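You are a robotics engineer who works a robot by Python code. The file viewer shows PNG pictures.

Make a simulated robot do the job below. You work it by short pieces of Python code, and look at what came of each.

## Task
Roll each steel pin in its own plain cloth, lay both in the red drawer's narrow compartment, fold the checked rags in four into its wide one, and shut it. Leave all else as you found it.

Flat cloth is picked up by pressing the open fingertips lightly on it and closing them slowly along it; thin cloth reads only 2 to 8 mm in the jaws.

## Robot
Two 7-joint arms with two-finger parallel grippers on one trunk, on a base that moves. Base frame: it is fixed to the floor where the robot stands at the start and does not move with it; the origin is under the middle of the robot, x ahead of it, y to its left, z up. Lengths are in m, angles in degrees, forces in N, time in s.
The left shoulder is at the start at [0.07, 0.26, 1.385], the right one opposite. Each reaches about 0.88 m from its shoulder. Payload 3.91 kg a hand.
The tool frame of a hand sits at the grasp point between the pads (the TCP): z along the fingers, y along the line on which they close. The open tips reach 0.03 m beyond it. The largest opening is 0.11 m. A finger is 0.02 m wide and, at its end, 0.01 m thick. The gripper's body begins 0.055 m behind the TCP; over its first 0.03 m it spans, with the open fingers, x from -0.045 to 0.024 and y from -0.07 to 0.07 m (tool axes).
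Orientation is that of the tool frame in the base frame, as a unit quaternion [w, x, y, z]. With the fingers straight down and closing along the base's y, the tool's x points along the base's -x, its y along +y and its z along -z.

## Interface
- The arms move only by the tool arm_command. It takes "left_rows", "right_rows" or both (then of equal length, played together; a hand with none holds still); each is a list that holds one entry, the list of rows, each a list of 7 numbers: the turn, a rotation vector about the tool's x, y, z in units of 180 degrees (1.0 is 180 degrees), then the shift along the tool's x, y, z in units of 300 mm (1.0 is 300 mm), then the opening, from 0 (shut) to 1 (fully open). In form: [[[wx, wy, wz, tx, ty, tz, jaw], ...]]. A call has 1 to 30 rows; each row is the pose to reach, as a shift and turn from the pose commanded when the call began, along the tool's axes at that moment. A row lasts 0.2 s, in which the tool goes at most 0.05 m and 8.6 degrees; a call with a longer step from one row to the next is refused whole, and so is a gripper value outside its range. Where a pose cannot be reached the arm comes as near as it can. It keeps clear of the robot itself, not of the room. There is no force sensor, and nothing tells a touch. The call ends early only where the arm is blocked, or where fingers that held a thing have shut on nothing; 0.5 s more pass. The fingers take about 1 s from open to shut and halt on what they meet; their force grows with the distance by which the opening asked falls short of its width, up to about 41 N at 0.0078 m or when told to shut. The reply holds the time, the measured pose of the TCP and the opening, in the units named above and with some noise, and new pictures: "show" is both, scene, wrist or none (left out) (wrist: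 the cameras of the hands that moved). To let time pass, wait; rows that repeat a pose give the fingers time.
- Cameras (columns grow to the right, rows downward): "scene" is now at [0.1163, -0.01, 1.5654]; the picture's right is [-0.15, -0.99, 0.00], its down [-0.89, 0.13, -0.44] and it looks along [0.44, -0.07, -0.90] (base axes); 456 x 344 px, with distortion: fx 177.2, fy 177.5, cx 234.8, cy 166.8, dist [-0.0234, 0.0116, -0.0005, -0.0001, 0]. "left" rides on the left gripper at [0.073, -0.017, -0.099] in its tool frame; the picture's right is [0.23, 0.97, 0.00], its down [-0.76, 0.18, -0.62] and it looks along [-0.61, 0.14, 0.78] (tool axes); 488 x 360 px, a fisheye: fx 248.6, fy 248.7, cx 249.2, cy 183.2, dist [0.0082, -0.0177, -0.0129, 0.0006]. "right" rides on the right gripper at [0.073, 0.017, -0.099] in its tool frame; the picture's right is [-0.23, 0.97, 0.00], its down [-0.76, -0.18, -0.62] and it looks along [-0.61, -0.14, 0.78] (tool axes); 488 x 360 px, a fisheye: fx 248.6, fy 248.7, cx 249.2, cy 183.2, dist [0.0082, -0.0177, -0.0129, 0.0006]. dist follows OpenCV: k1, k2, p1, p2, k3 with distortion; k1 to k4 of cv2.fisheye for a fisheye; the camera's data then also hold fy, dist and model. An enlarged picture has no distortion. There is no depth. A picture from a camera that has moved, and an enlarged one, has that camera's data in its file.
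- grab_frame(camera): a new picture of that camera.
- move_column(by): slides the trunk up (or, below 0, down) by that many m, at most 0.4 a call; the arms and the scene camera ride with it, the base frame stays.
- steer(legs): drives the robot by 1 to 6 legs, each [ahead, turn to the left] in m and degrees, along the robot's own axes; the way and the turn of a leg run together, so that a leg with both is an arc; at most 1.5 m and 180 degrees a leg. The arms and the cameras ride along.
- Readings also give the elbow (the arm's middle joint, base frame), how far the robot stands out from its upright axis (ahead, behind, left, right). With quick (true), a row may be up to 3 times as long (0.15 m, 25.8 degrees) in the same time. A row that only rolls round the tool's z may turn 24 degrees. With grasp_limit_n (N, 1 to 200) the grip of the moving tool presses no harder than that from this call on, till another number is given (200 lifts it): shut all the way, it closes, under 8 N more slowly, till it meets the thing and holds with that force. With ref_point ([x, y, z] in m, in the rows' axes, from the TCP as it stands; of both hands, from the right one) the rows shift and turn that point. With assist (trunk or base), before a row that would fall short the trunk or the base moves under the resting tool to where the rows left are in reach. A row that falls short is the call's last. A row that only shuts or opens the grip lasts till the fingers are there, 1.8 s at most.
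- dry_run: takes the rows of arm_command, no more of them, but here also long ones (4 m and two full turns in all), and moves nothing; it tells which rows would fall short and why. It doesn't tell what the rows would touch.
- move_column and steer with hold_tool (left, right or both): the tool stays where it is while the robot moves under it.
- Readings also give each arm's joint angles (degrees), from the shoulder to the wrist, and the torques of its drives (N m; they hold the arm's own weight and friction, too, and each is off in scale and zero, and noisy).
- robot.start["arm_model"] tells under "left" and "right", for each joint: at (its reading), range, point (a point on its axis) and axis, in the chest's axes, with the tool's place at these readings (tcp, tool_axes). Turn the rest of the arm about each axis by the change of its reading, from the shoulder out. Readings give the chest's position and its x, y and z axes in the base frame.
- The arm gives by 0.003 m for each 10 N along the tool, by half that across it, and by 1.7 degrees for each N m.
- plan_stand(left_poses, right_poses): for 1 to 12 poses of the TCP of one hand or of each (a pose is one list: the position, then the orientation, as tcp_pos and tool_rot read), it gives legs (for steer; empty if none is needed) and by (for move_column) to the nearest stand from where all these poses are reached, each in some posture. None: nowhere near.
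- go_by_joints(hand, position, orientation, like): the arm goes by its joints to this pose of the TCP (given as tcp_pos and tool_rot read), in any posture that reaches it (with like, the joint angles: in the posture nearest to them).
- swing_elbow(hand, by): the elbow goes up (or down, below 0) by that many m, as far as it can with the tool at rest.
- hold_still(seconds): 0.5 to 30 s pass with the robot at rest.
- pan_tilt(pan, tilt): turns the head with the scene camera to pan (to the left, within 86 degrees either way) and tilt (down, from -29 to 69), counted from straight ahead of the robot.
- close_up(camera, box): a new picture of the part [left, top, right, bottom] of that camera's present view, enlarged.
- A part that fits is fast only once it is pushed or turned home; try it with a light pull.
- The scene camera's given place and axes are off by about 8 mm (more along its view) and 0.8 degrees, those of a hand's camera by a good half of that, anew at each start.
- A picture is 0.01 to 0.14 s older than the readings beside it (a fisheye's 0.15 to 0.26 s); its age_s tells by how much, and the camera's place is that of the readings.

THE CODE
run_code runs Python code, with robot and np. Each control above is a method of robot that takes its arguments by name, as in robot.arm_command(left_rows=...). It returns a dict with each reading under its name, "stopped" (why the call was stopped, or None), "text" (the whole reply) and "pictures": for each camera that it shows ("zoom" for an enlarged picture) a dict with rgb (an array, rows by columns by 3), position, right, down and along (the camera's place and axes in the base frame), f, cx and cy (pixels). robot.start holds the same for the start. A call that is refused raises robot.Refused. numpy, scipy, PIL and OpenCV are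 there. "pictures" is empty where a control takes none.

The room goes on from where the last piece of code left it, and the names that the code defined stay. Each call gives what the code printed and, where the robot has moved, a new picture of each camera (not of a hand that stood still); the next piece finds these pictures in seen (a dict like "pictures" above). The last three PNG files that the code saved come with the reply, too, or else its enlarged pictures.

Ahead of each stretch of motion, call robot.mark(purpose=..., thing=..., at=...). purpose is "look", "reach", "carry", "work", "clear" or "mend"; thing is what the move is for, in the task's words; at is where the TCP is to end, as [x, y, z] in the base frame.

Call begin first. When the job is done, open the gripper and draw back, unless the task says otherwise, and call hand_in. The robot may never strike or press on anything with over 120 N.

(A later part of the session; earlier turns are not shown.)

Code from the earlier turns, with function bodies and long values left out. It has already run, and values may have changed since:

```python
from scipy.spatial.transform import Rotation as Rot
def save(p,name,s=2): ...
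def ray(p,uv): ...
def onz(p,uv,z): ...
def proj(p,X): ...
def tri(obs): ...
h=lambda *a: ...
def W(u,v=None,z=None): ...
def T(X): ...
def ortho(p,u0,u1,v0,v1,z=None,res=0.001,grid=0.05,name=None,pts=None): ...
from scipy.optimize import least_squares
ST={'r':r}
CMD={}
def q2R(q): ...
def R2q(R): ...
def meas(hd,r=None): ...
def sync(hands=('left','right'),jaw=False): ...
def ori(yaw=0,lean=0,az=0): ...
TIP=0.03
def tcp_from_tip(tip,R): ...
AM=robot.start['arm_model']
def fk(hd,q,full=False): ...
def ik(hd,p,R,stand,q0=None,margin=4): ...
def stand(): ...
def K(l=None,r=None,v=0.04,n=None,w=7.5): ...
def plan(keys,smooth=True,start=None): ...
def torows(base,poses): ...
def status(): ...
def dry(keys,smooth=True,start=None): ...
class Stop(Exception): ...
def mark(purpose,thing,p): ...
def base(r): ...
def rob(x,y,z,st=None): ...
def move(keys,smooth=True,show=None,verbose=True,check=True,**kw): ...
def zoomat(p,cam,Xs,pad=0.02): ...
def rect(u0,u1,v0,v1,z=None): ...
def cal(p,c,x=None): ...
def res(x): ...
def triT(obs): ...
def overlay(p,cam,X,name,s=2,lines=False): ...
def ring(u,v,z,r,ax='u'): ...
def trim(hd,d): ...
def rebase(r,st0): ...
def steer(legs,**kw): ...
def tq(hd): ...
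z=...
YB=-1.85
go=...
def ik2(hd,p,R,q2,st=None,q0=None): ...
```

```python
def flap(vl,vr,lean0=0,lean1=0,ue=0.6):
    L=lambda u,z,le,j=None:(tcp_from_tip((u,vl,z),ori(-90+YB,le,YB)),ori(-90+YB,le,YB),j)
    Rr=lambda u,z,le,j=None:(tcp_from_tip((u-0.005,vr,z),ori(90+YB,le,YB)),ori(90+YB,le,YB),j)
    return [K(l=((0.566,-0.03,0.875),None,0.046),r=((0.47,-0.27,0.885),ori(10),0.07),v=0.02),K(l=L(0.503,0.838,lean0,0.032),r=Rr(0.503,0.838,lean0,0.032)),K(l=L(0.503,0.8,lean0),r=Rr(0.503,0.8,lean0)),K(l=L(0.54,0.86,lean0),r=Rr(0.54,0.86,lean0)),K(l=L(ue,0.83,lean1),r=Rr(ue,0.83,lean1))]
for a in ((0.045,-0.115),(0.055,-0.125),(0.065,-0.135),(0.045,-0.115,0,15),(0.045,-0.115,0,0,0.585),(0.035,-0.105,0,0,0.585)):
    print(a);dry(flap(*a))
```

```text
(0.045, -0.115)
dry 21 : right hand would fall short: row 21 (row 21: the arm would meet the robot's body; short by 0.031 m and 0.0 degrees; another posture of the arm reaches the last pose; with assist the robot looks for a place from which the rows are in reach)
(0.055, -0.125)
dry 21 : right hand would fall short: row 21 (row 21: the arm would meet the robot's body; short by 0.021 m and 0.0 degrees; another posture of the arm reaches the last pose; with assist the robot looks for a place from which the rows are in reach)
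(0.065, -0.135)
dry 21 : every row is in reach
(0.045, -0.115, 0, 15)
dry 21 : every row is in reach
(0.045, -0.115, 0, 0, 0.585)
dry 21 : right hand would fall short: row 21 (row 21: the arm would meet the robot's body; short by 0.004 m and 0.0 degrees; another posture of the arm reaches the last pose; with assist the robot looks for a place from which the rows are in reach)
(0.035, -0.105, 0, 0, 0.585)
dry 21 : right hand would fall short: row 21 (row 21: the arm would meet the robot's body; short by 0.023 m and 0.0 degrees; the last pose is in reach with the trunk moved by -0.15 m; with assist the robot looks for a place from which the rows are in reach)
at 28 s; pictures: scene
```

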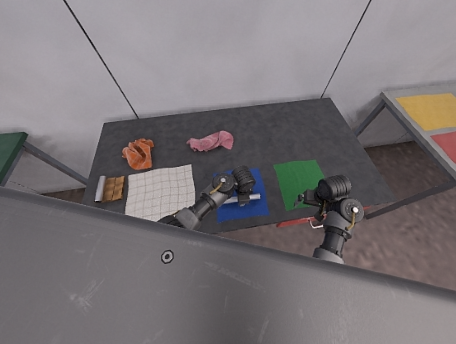

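```python
RL=ori(-90+YB);RR=ori(90+YB)
pL=np.array([0.4785+0.0245,0.066,0]);pR=np.array([0.472+0.0245,-0.131,0])
at=lambda p,z,du=0,dv=0:np.array([p[0]+du,p[1]+dv,z])
mark('reach','blue cloth',at(pL,0.829))
r=move([K(l=((0.566,-0.03,0.875),None,0.046),r=((0.47,-0.27,0.885),ori(10),0.07),v=0.02),K(l=(at(pL,0.868),RL,0.034),r=(at(pR,0.868),RR,0.034)),K(l=(at(pL,0.836),),r=(at(pR,0.836),),v=0.012)],show='wrist')
print(tq('left'),tq('right'))
def tips(hd):
    p,R=meas(hd);g=ST['r'][hd+'_finger_gap']/2
    return [p+R.apply([x,s*(g+t),TIP]) for x in (-0.01,0.01) for s in (-1,1) for t in (0,0.01)]
overlay(r['pictures']['left'],'left',tips('left'),'a.png');overlay(r['pictures']['right'],'right',tips('right'),'b.png')
```

```text
left: p[0.5025 0.0661 0.8357] err[-0.5  0.1 -0.3] 0.6deg gap 0.0357 q[-7.0, 2.2, -23.3, 98.6, -27.9, -92.0, -18.4] el[0.32 0.31 1.05]
 right: p[ 0.4959 -0.131   0.8359] err[-0.6 -0.  -0.1] 0.4deg gap 0.0338 q[5.1, -2.3, -22.8, 84.8, -40.3, -90.6, -47.1] el[ 0.21 -0.19  1.06]
 t 33.6 stand [  0.1708   0.0807 -21.9782   1.4288]
[ 5.51 -3.02 -0.37  7.17 -0.1   0.04 -0.14] [ 7.51 -4.82  0.15  6.24 -0.09 -0.01 -0.08]
at 34 s; pictures: scene, right, left, a.png, b.png
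```

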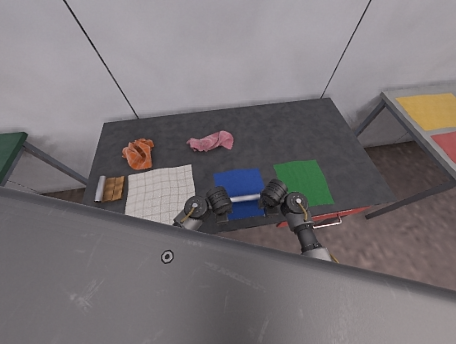

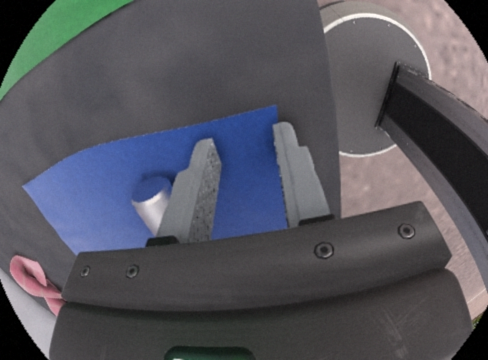

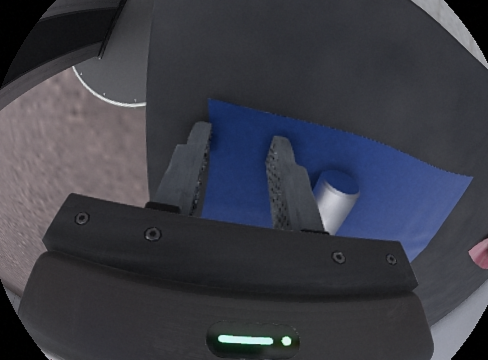

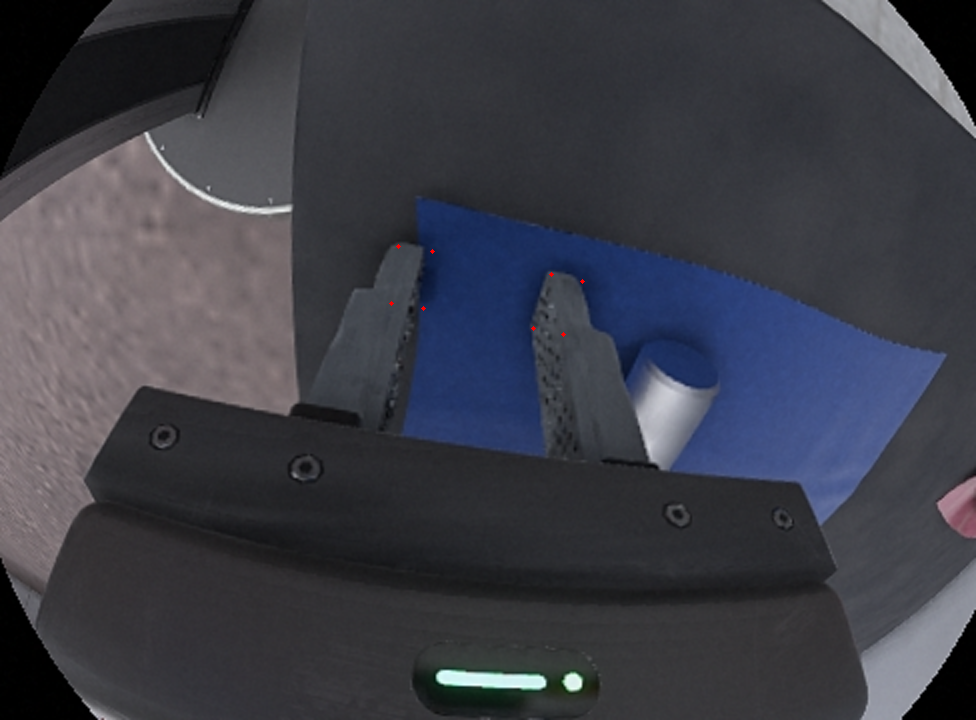

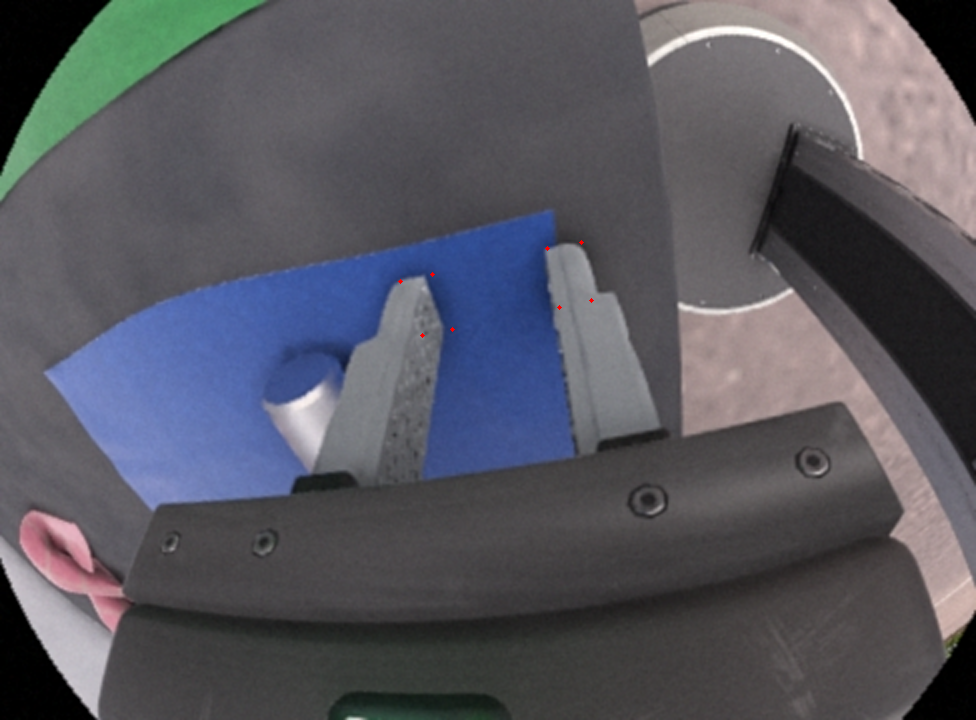

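```python
Lh=cal(r['pictures']['left'],'left');Rh=cal(r['pictures']['right'],'right')
for z in (0.796,0.8):
    print(z,T(onz(Lh,[h(416,197),h(945,354)],z)),T(onz(Rh,[h(553,211),h(45,372)],z)))
pL[0]+=0.004;pR[0]+=0.004
for z in (0.831,0.8285,0.826):
    move([K(l=(at(pL,z),),r=(at(pR,z),))],verbose=False,check=False)
    el,er=meas('left')[0][2]-z,meas('right')[0][2]-z
    print(z,round(el,4),round(er,4),tq('left')[[0,3]],tq('right')[[0,3]])
    if min(el,er)>0.0012: break
```

```text
0.796 [[0.4772 0.0893 0.796 ]
 [0.7365 0.0813 0.796 ]] [[ 0.4744 -0.1474  0.796 ]
 [ 0.733  -0.1551  0.796 ]]
0.8 [[0.4776 0.0908 0.8   ]
 [0.7295 0.0829 0.8   ]] [[ 0.4744 -0.149   0.8   ]
 [ 0.7256 -0.1564  0.8   ]]
0.831 0.0007 0.0006 [5.44 6.15] [8.07 6.58]
0.8285 0.0031 0.0026 [4.33 3.95] [6.63 4.7 ]
at 35 s; pictures: scene, right, left
```

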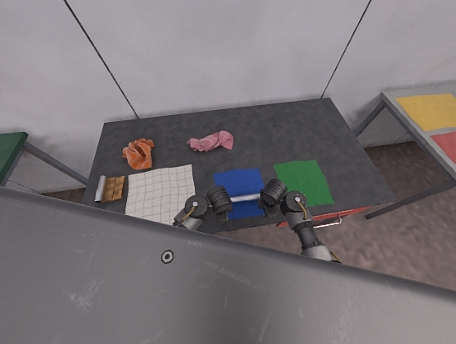

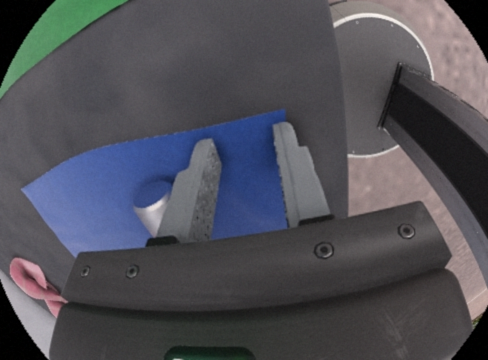

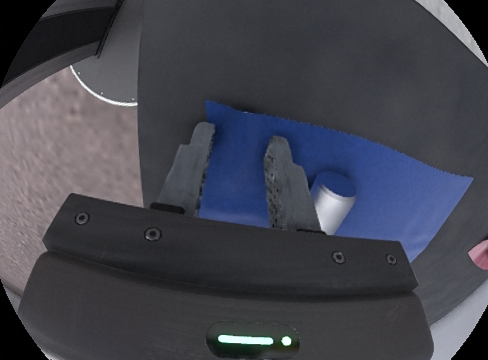

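```python
mark('work','blue cloth',at(pL,0.83,0.015))
r=move([K(l=(at(pL,0.8298),),r=(at(pR,0.8296),)),K(l=(at(pL,0.8298,0.015,-0.0005),None,0.0),r=(at(pR,0.8296,0.015,-0.0005),None,0.0),n=8),K(l=(None,),r=(None,),n=2)],smooth=False,show='wrist',check=False)
save(r['pictures']['left'],'a.png');save(r['pictures']['right'],'b.png')
```

```text
left: p[0.5208 0.0653 0.8317] err[-1.2 -0.2  1.9] 0.2deg gap 0.0022 q[-5.3, 1.7, -21.1, 96.1, -28.4, -90.6, -20.1] el[0.33 0.3  1.05]
 right: p[ 0.5141 -0.1309  0.8313] err[-1.4  0.6  1.7] 0.2deg gap 0.0022 q[8.2, -2.6, -23.9, 80.2, -39.4, -88.4, -47.0] el[ 0.22 -0.19  1.06]
 t 37.6 stand [  0.1698   0.081  -21.9782   1.4288]
at 38 s; pictures: scene, right, left, a.png, b.png
```

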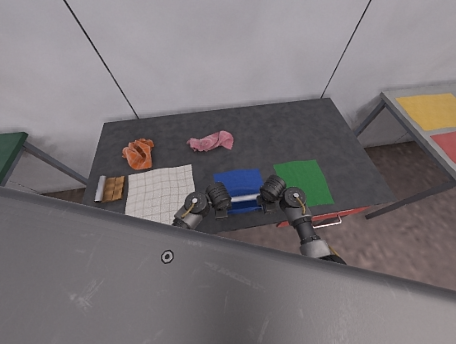

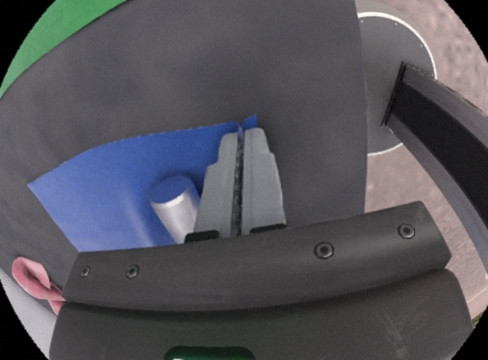

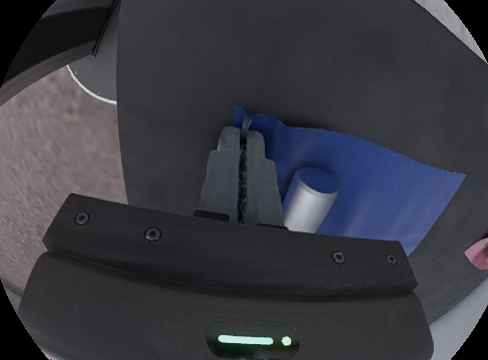

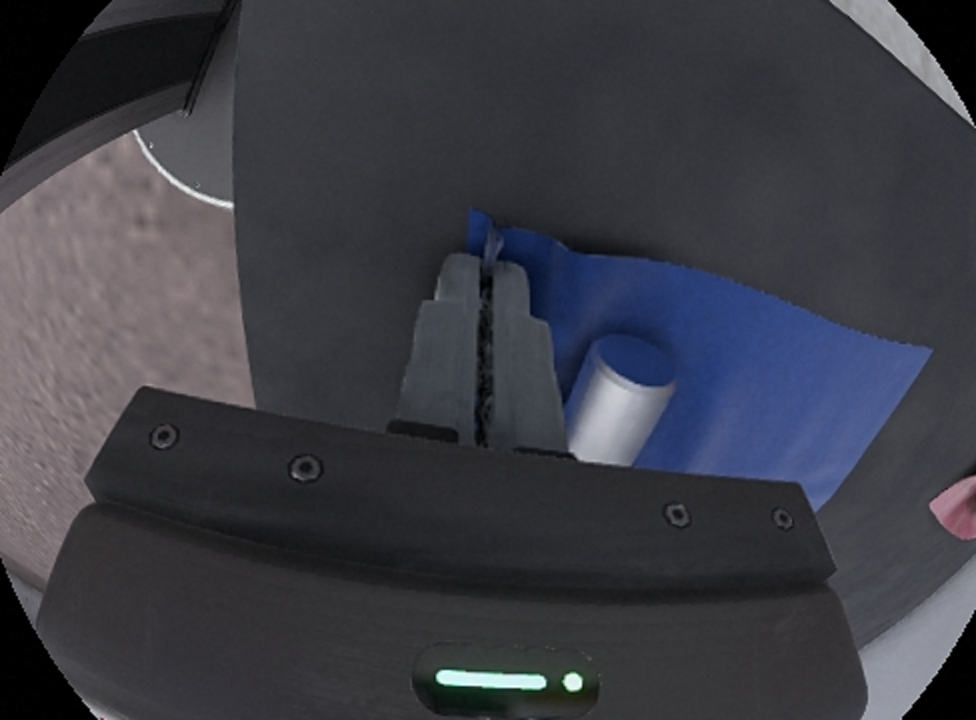

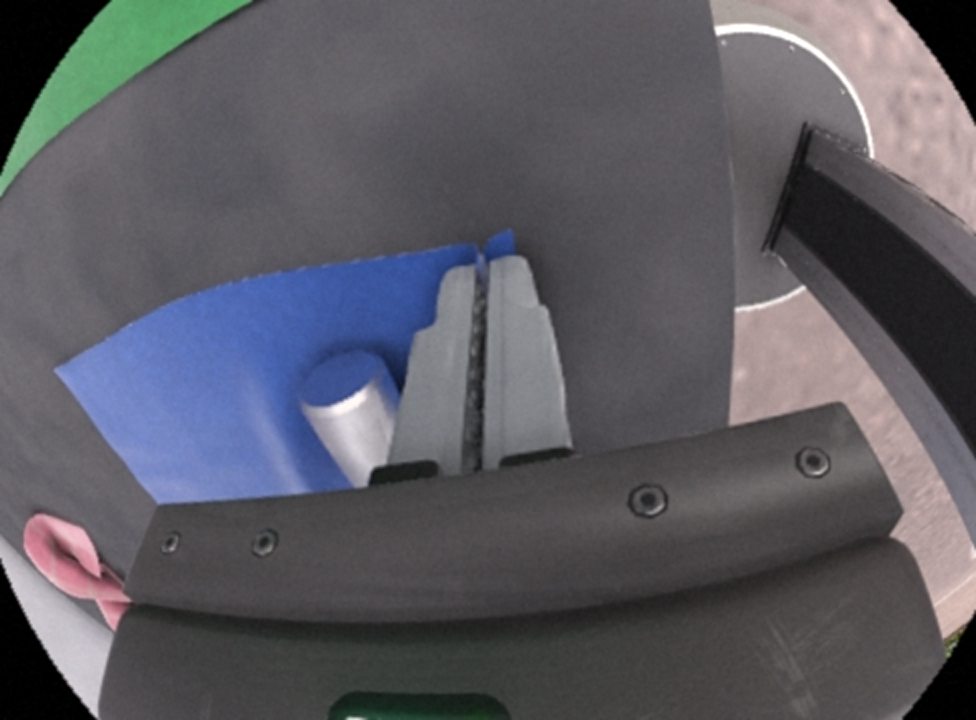

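```python
def both(u,ztip,j=None,**kw): return K(l=((u+0.0032,0.0655-(u-0.519)*0.032,ztip+TIP),None,j),r=((u-0.0032,-0.1315-(u-0.519)*0.032,ztip+TIP),None,j),**kw)
mark('work','blue cloth',(0.587,0.064,0.867))
r=move([both(0.522,0.816),both(0.532,0.831),both(0.552,0.841,n=2),both(0.57,0.840,n=2),both(0.584,0.837,n=2)],show='wrist')
save(r['pictures']['left'],'a.png');save(r['pictures']['right'],'b.png')
def look(u0,u1,v0,v1,name='c.png',z=None,s=2):
    p=robot.grab_frame(camera='scene')['pictures']['scene'];Z=zoomat(p,'scene',rect(u0,u1,v0,v1,z))
    if name: save(Z,name,s)
    return cal(Z,'scene')
Zs=look(0.5,0.75,-0.17,0.11)
```

```text
left: p[0.5875 0.0635 0.8666] err[ 0.3  0.1 -0.4] 0.5deg gap 0.0022 q[0.5, -3.6, -10.5, 95.3, -29.7, -97.6, -29.6] el[0.35 0.26 1.05]
 right: p[ 0.5807 -0.1332  0.8671] err[-0.1  0.3  0.1] 0.2deg gap 0.0022 q[16.8, -7.8, -20.1, 73.1, -39.2, -92.0, -49.7] el[ 0.29 -0.18  1.08]
 t 39.6 stand [  0.1715   0.0807 -21.9782   1.4288]
at 40 s; pictures: scene, right, left, a.png, b.png, c.png
```

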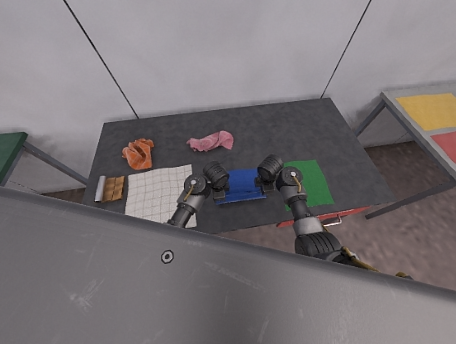

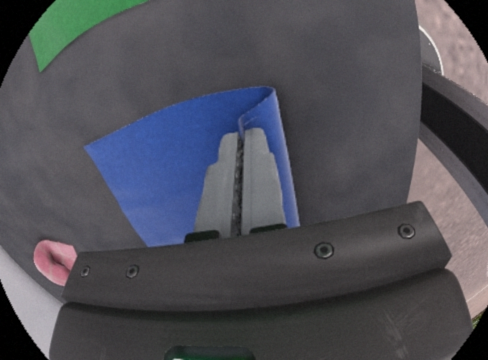

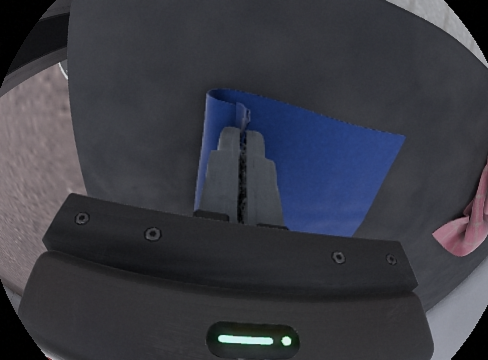

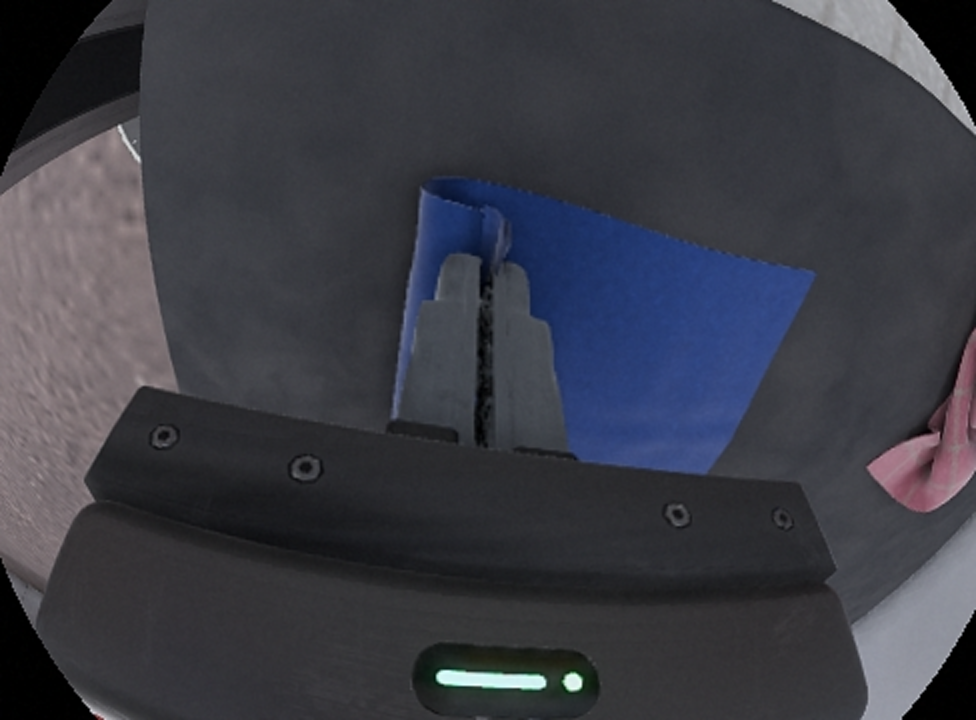

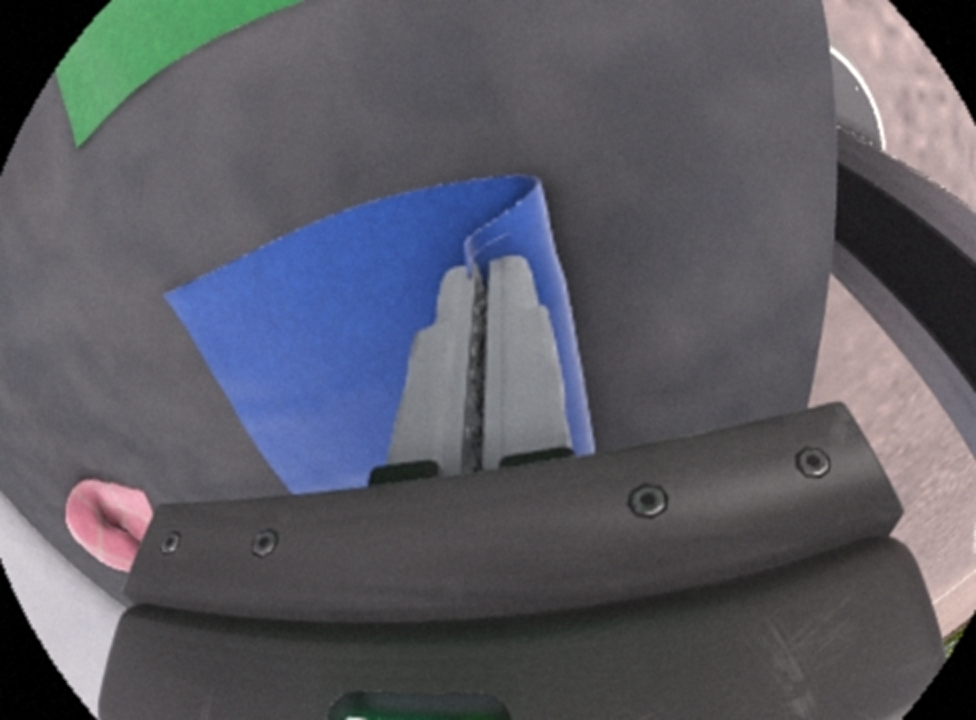

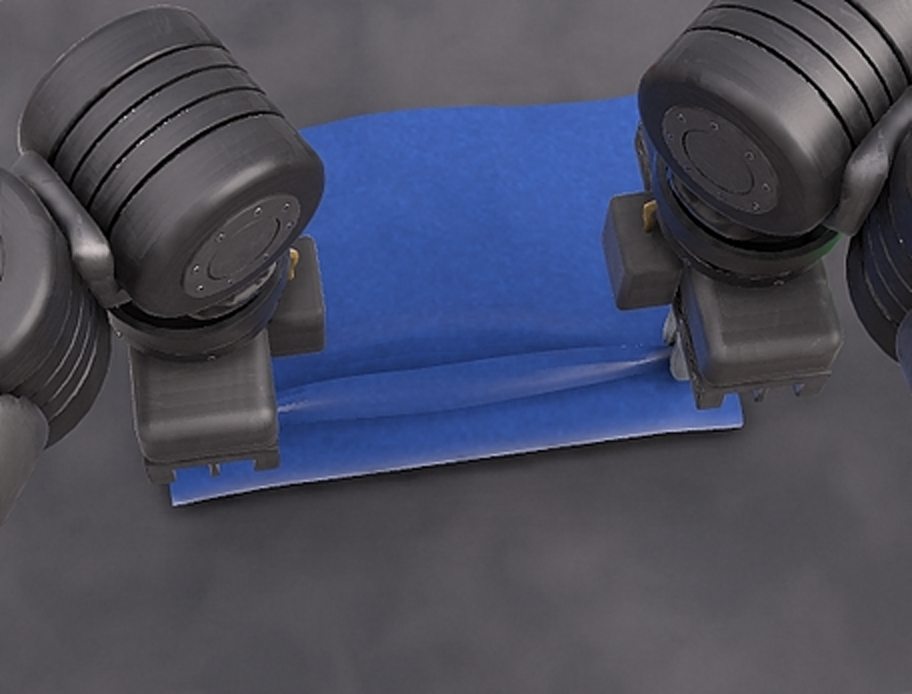

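```python
r=move([both(0.602,0.8365,0.04,n=5),both(0.602,0.8365,0.04,n=1)],smooth=False,show='wrist')
save(r['pictures']['left'],'a.png');save(r['pictures']['right'],'b.png')
Zs=look(0.5,0.75,-0.17,0.11)
```

```text
left: p[0.6047 0.0633 0.8656] err[-0.5  0.4 -0.9] 0.5deg gap 0.0397 q[2.7, -3.7, -9.1, 92.8, -29.7, -97.1, -30.8] el[0.37 0.25 1.05]
 right: p[ 0.5986 -0.1337  0.8665] err[-0.2  0.4  0. ] 0.2deg gap 0.0403 q[20.0, -8.1, -21.2, 68.4, -38.0, -89.9, -49.7] el[ 0.31 -0.18  1.09]
 t 41.2 stand [  0.1713   0.0808 -21.9782   1.4288]
at 41 s; pictures: scene, right, left, a.png, b.png, c.png
```

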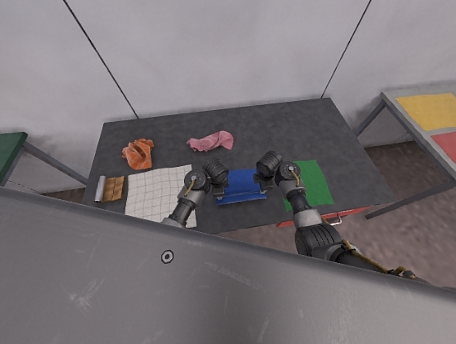

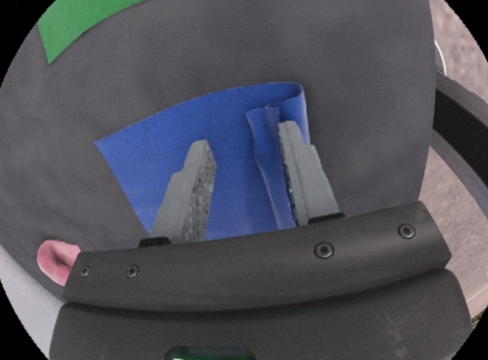

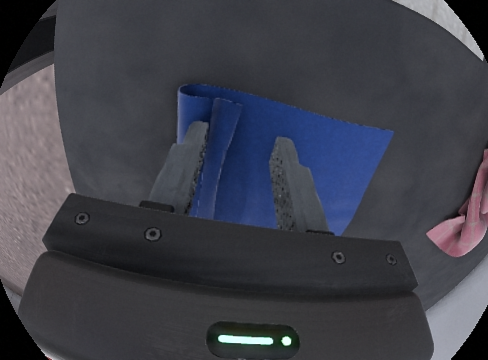

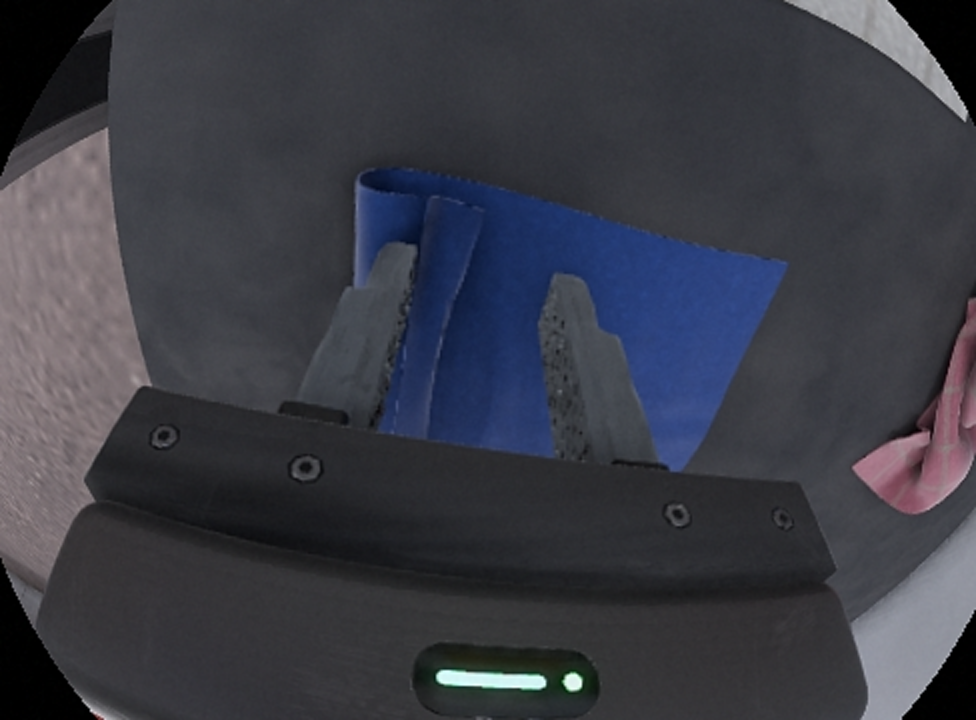

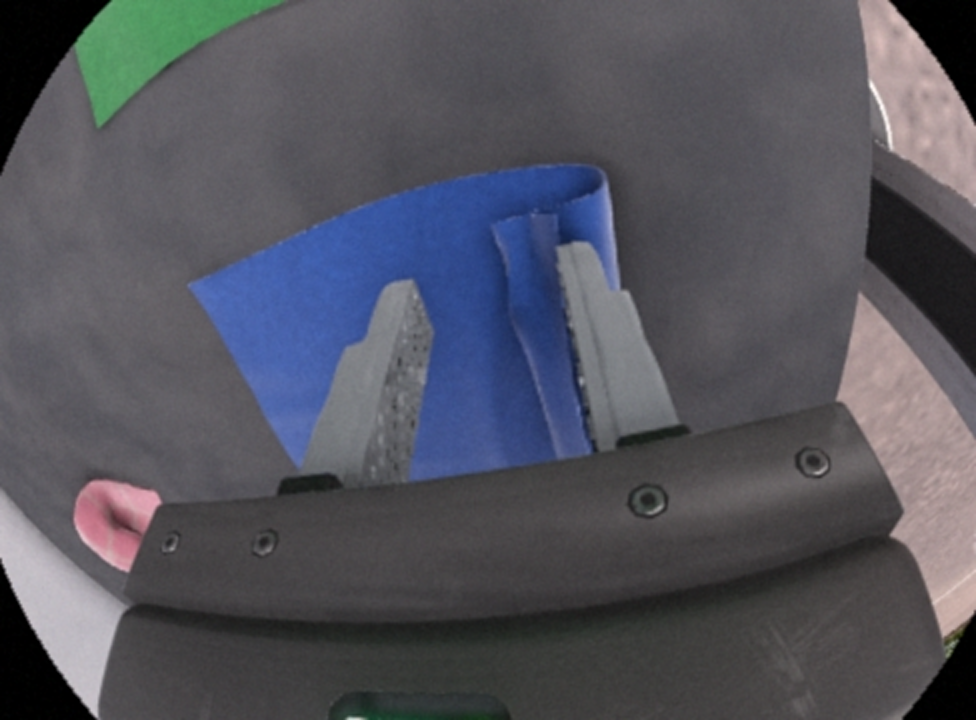

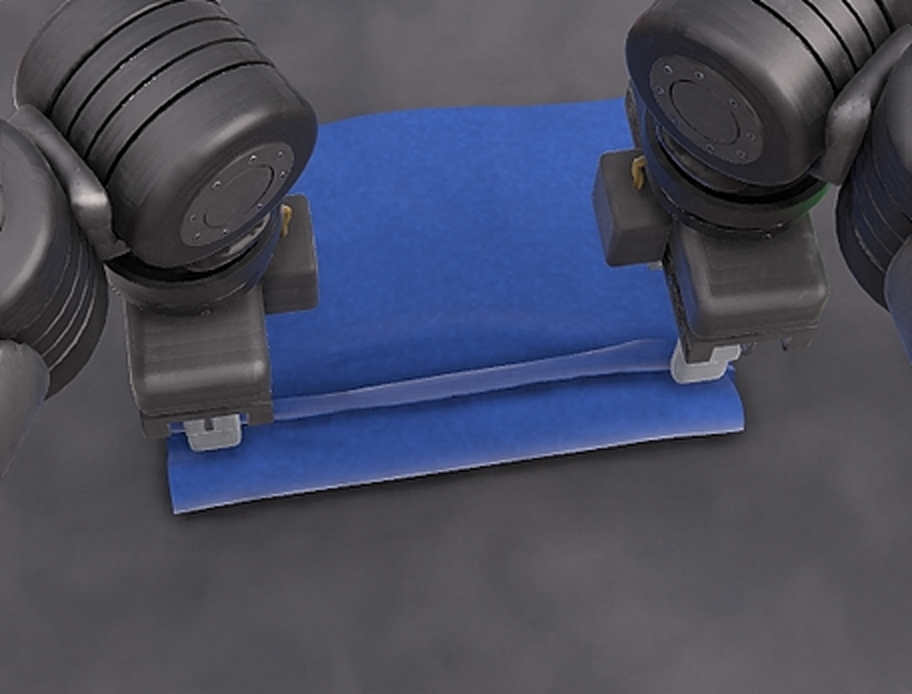

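```python
zl=robot.close_up(camera='left',box=[160,70,290,170])['pictures']['zoom'];save(zl,'a.png')
zr=robot.close_up(camera='right',box=[205,70,335,170])['pictures']['zoom'];save(zr,'b.png')
def onv(p,uv,v):
    d=T(ray(p,uv));o=T(p['position']);t=(v-o[1])/d[:,1];return o+d*t[:,None]
Zs2=look(0.54,0.63,-0.16,-0.04,z=0.82)
```

```text
at 41 s; pictures: a.png, b.png, c.png
```

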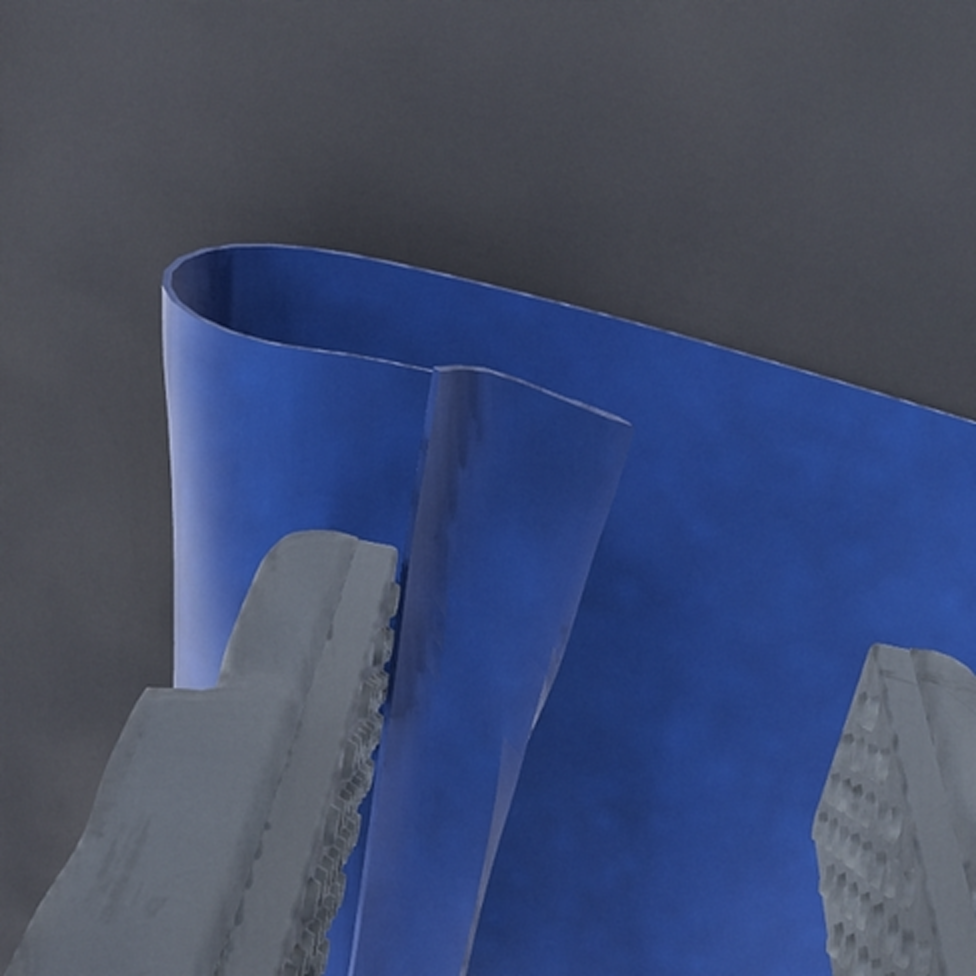

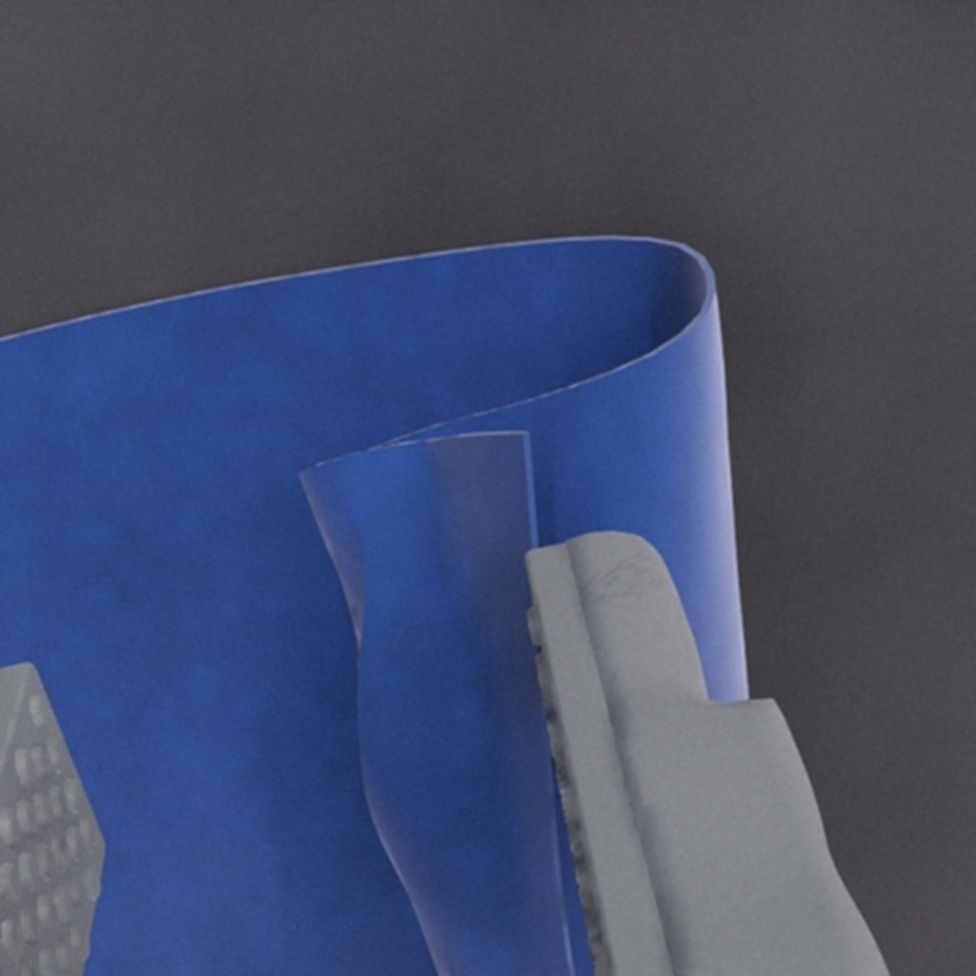

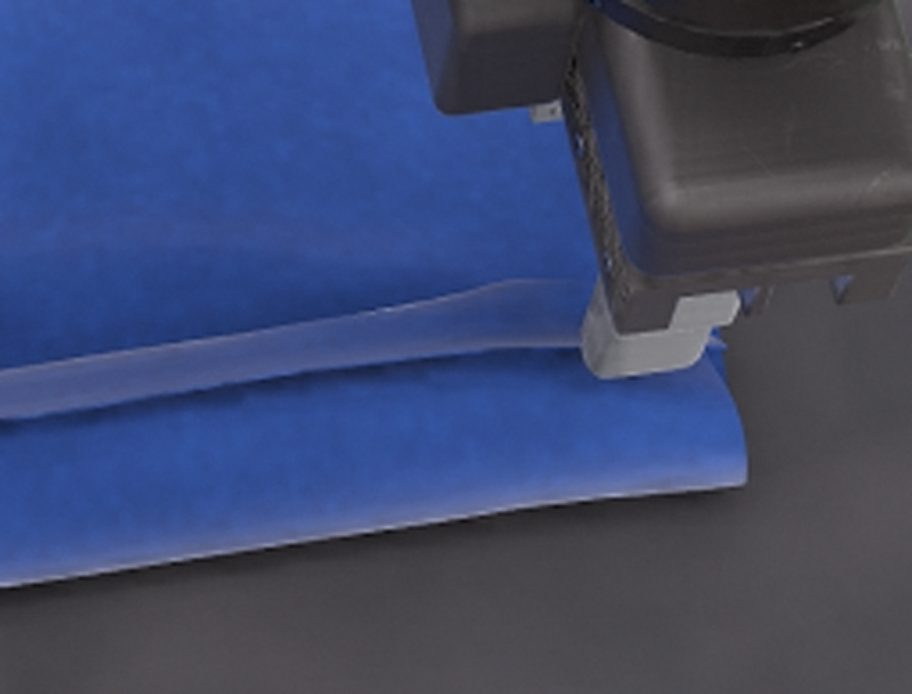

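```python
zl=cal(zl,'left');zr=cal(zr,'right')
print(onv(zl,np.array([(600,315),(400,265),(240,244),(163,290),(250,338),(430,372),(630,424),(436,368)])/2,0.086))
print(onv(zr,np.array([(200,290),(400,255),(620,237),(718,290),(640,358),(400,440),(300,473),(528,432)])/2,-0.152))
RP=0.016
def gp(hd,u,v,lean,zc=0.8170,over=0.004,j=None,yb=None,back=0):
    yb=YB if yb is None else yb
    R=ori((-90 if hd=='left' else 90)+yb,lean,yb)
    return (np.array([u,v,zc])+R.apply([0,0,over-TIP-back]),R,j)
away=K(l=(CMD['left'][0]+[-0.005,0,0.015],),r=(CMD['right'][0]+[-0.005,-0.005,0.015],))
for u in (0.574,0.62,0.68):
  for l1 in (-15,-25):
    print(u,l1)
    dry([away,K(l=gp('left',u,-0.02,25,back=0.035),r=((0.53,-0.3,0.89),ori(45,15,0))),K(l=gp('left',u,-0.02,25)),K(l=gp('left',u+0.015,-0.02,l1))])
```

```text
[[0.597  0.086  0.8015]
 [0.5774 0.086  0.7982]
 [0.5627 0.086  0.8013]
 [0.5593 0.086  0.8178]
 [0.5681 0.086  0.8254]
 [0.5831 0.086  0.8254]
 [0.6003 0.086  0.8288]
 [0.5835 0.086  0.8242]]
[[ 0.6073 -0.152   0.7729]
 [ 0.5848 -0.152   0.7808]
 [ 0.5636 -0.152   0.7948]
 [ 0.5581 -0.152   0.816 ]
 [ 0.5665 -0.152   0.8265]
 [ 0.5868 -0.152   0.8303]
 [ 0.5953 -0.152   0.8317]
 [ 0.5766 -0.152   0.8355]]
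0.574 -15
dry 15 : every row is in reach
0.574 -25
dry 16 : every row is in reach
0.62 -15
dry 15 : every row is in reach
0.62 -25
dry 16 : every row is in reach
0.68 -15
dry 15 : every row is in reach
0.68 -25
dry 16 : every row is in reach
at 41 s; pictures: scene
```

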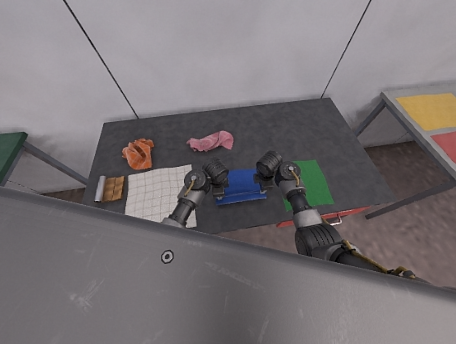

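```python
uP=0.576;vP=-0.03
mark('work','long steel pin in blue cloth',gp('left',uP,vP,0)[0])
r=move([away,K(l=gp('left',uP+0.001,vP,26,back=0.036,j=0.041),r=((0.53,-0.3,0.89),ori(45,15,0))),K(l=gp('left',uP+0.001,vP,26,over=0.003),v=0.01)],show='wrist')
def lz(cam='left',name='a.png',box=None):
    z=robot.close_up(camera=cam,box=box or [150,40,350,220])['pictures']['zoom']
    if name: save(z,name)
    return cal(z,cam)
lz();Zs=look(0.5,0.75,-0.17,0.11)
```

```text
left: p[ 0.5656 -0.0293  0.8409] err[ 0.5  0.3 -0.4] 0.5deg gap 0.0397 q[25.6, 10.6, -77.3, 85.3, -15.0, -83.9, 20.3] el[0.5  0.27 1.09]
 right: p[ 0.5299 -0.2996  0.8902] err[-0.1  0.4  0.2] 0.2deg gap 0.0403 q[6.1, -2.4, 9.6, 93.6, -50.1, -84.1, -26.3] el[ 0.21 -0.2   1.06]
 t 44.4 stand [  0.171    0.0808 -21.9782   1.4287]
at 44 s; pictures: scene, right, left, a.png, c.png
```

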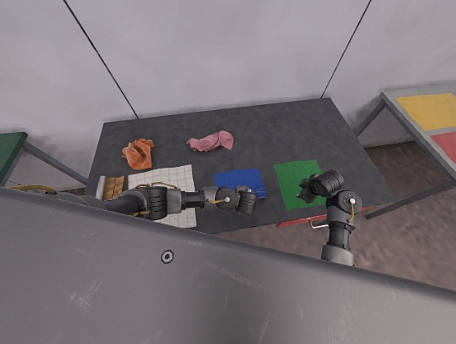

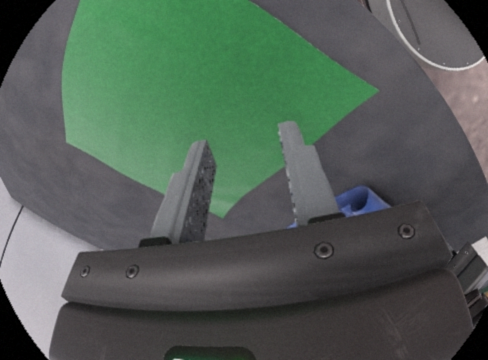

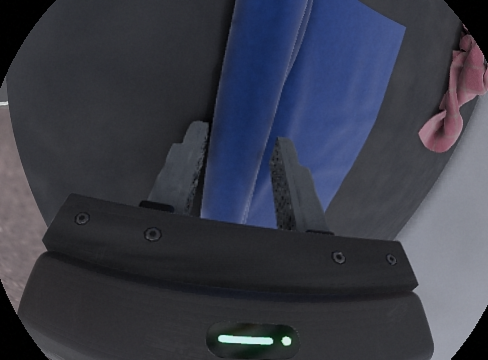

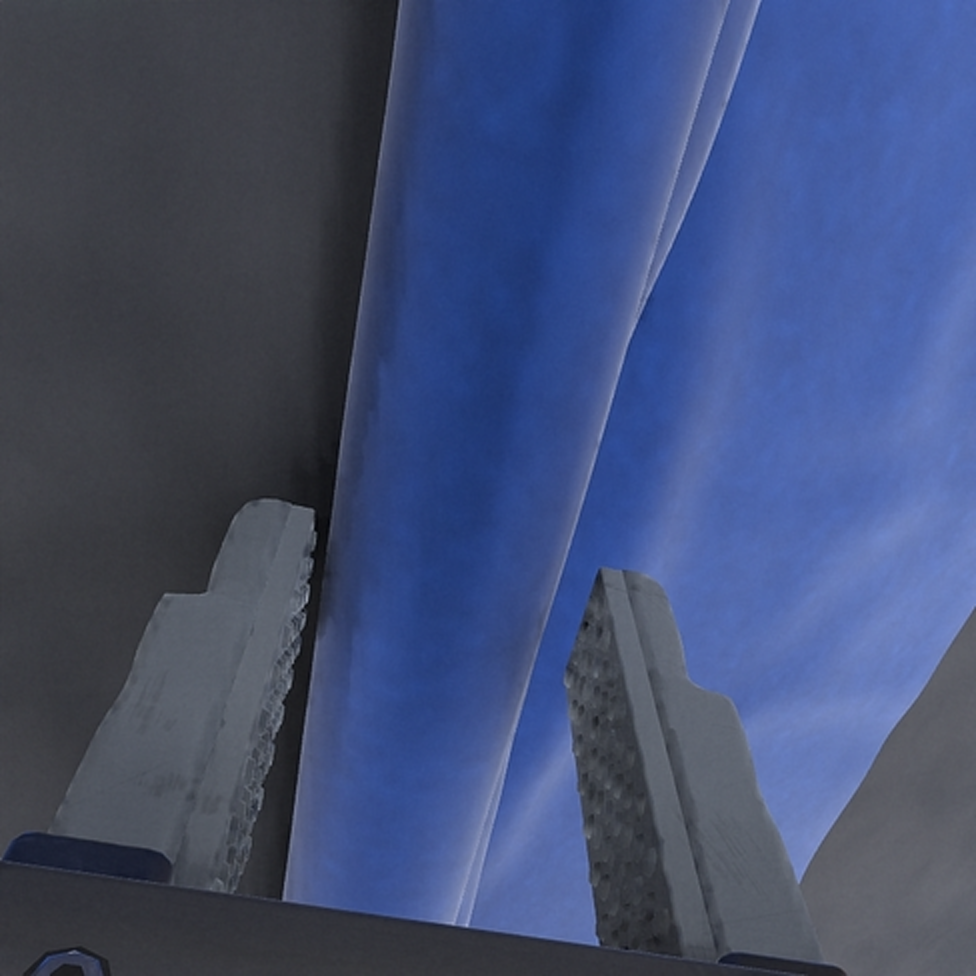

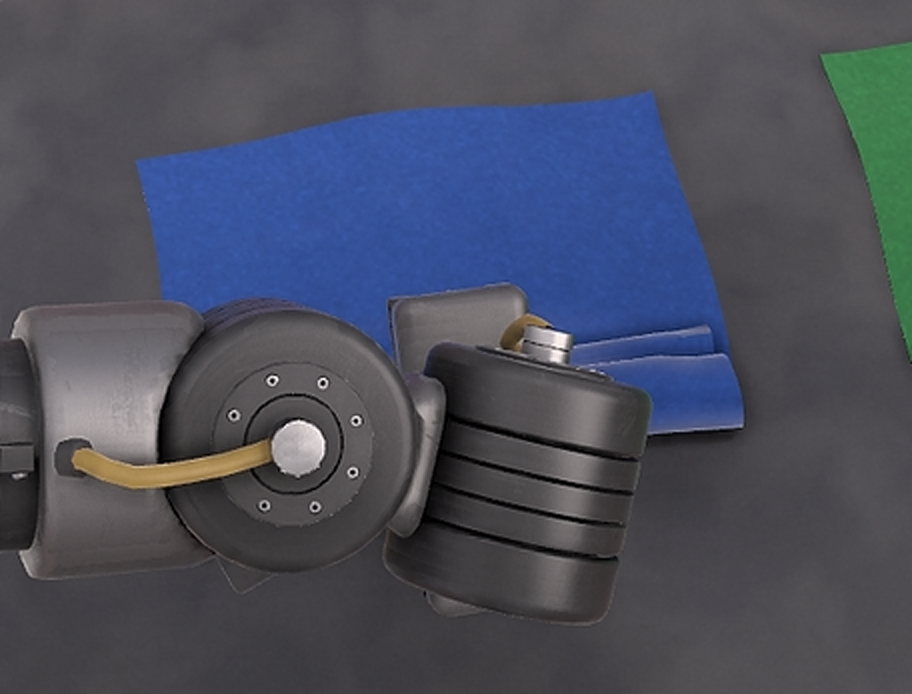

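```python
zr=lz('right','a.png',[300,160,410,240])
Zs2=look(0.54,0.63,-0.17,-0.06,z=0.82)
```

```text
at 44 s; pictures: a.png, c.png
```

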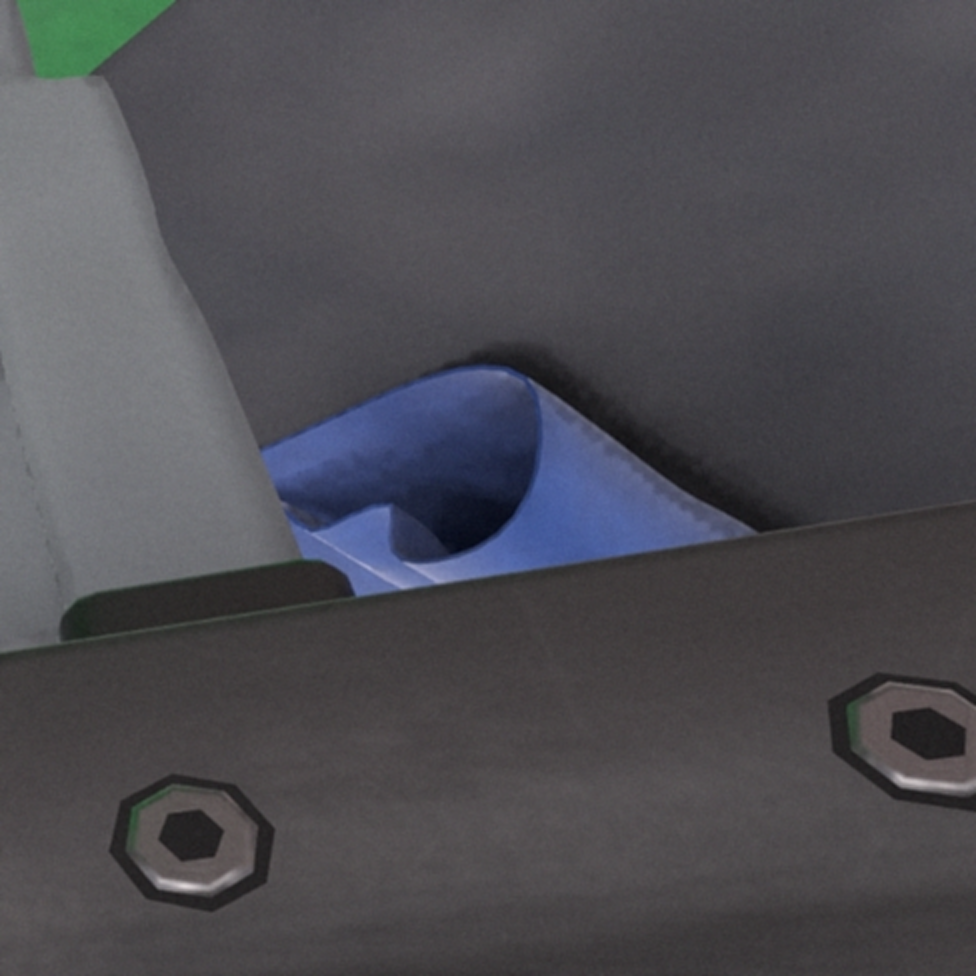

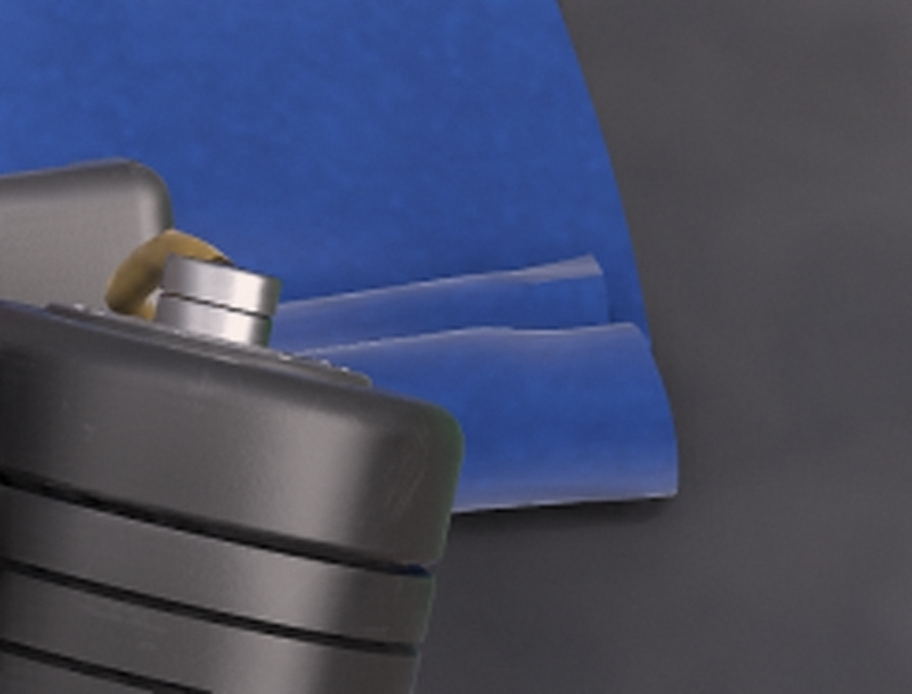

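```python
def stroke_keys(hd,u,v,l0,l1,zc,re,j=0.0):
    n=int(np.ceil(abs(l0-l1)/7.5))
    return [K(**{hd[0]:gp(hd,u+re*np.radians(l0-l),v+np.tan(np.radians(YB))*re*np.radians(l0-l),l,zc=zc,over=0.003,j=j)}) for l in np.linspace(l0,l1,n+1)[1:]]
move([K(l=gp('left',uP,vP,26,over=0.003,j=0.0))],check=False,grasp_limit_n=25)
r=move(stroke_keys('left',uP,vP,26,-24,0.817,0.0158),smooth=False,show='wrist')
uP+=0.0158*np.radians(50)
lz();zr=lz('right','b.png',[280,150,410,240]);Zs=look(0.5,0.75,-0.17,0.11)
```

```text
left: p[ 0.5642 -0.0293  0.8405] err[ 0.   0.3 -0.8] 0.5deg gap 0.0313 q[25.7, 10.7, -77.7, 85.3, -14.7, -83.8, 20.6] el[0.5  0.27 1.09]
 right: p[ 0.5297 -0.2997  0.8903] err[-0.3  0.3  0.3] 0.3deg gap 0.0403 q[6.1, -2.5, 9.6, 93.6, -50.1, -84.1, -26.3] el[ 0.21 -0.2   1.06]
 t 45.9 stand [  0.1706   0.0807 -21.9782   1.4287]
 left: p[ 0.6005 -0.03    0.8406] err[-0.3  0.8 -1.1] 0.2deg gap 0.0316 q[31.0, -10.6, 2.5, 37.0, -68.2, -90.3, 3.8] el[0.51 0.15 1.12]
 right: p[ 0.5294 -0.3003  0.8902] err[-0.6 -0.3  0.2] 0.1deg gap 0.0403 q[6.0, -2.6, 9.9, 93.7, -50.3, -84.3, -26.4] el[ 0.21 -0.2   1.06]
 t 49.0 stand [  0.1709   0.0805 -21.9782   1.4284]
at 51 s; pictures: scene, left, a.png, b.png, c.png
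```

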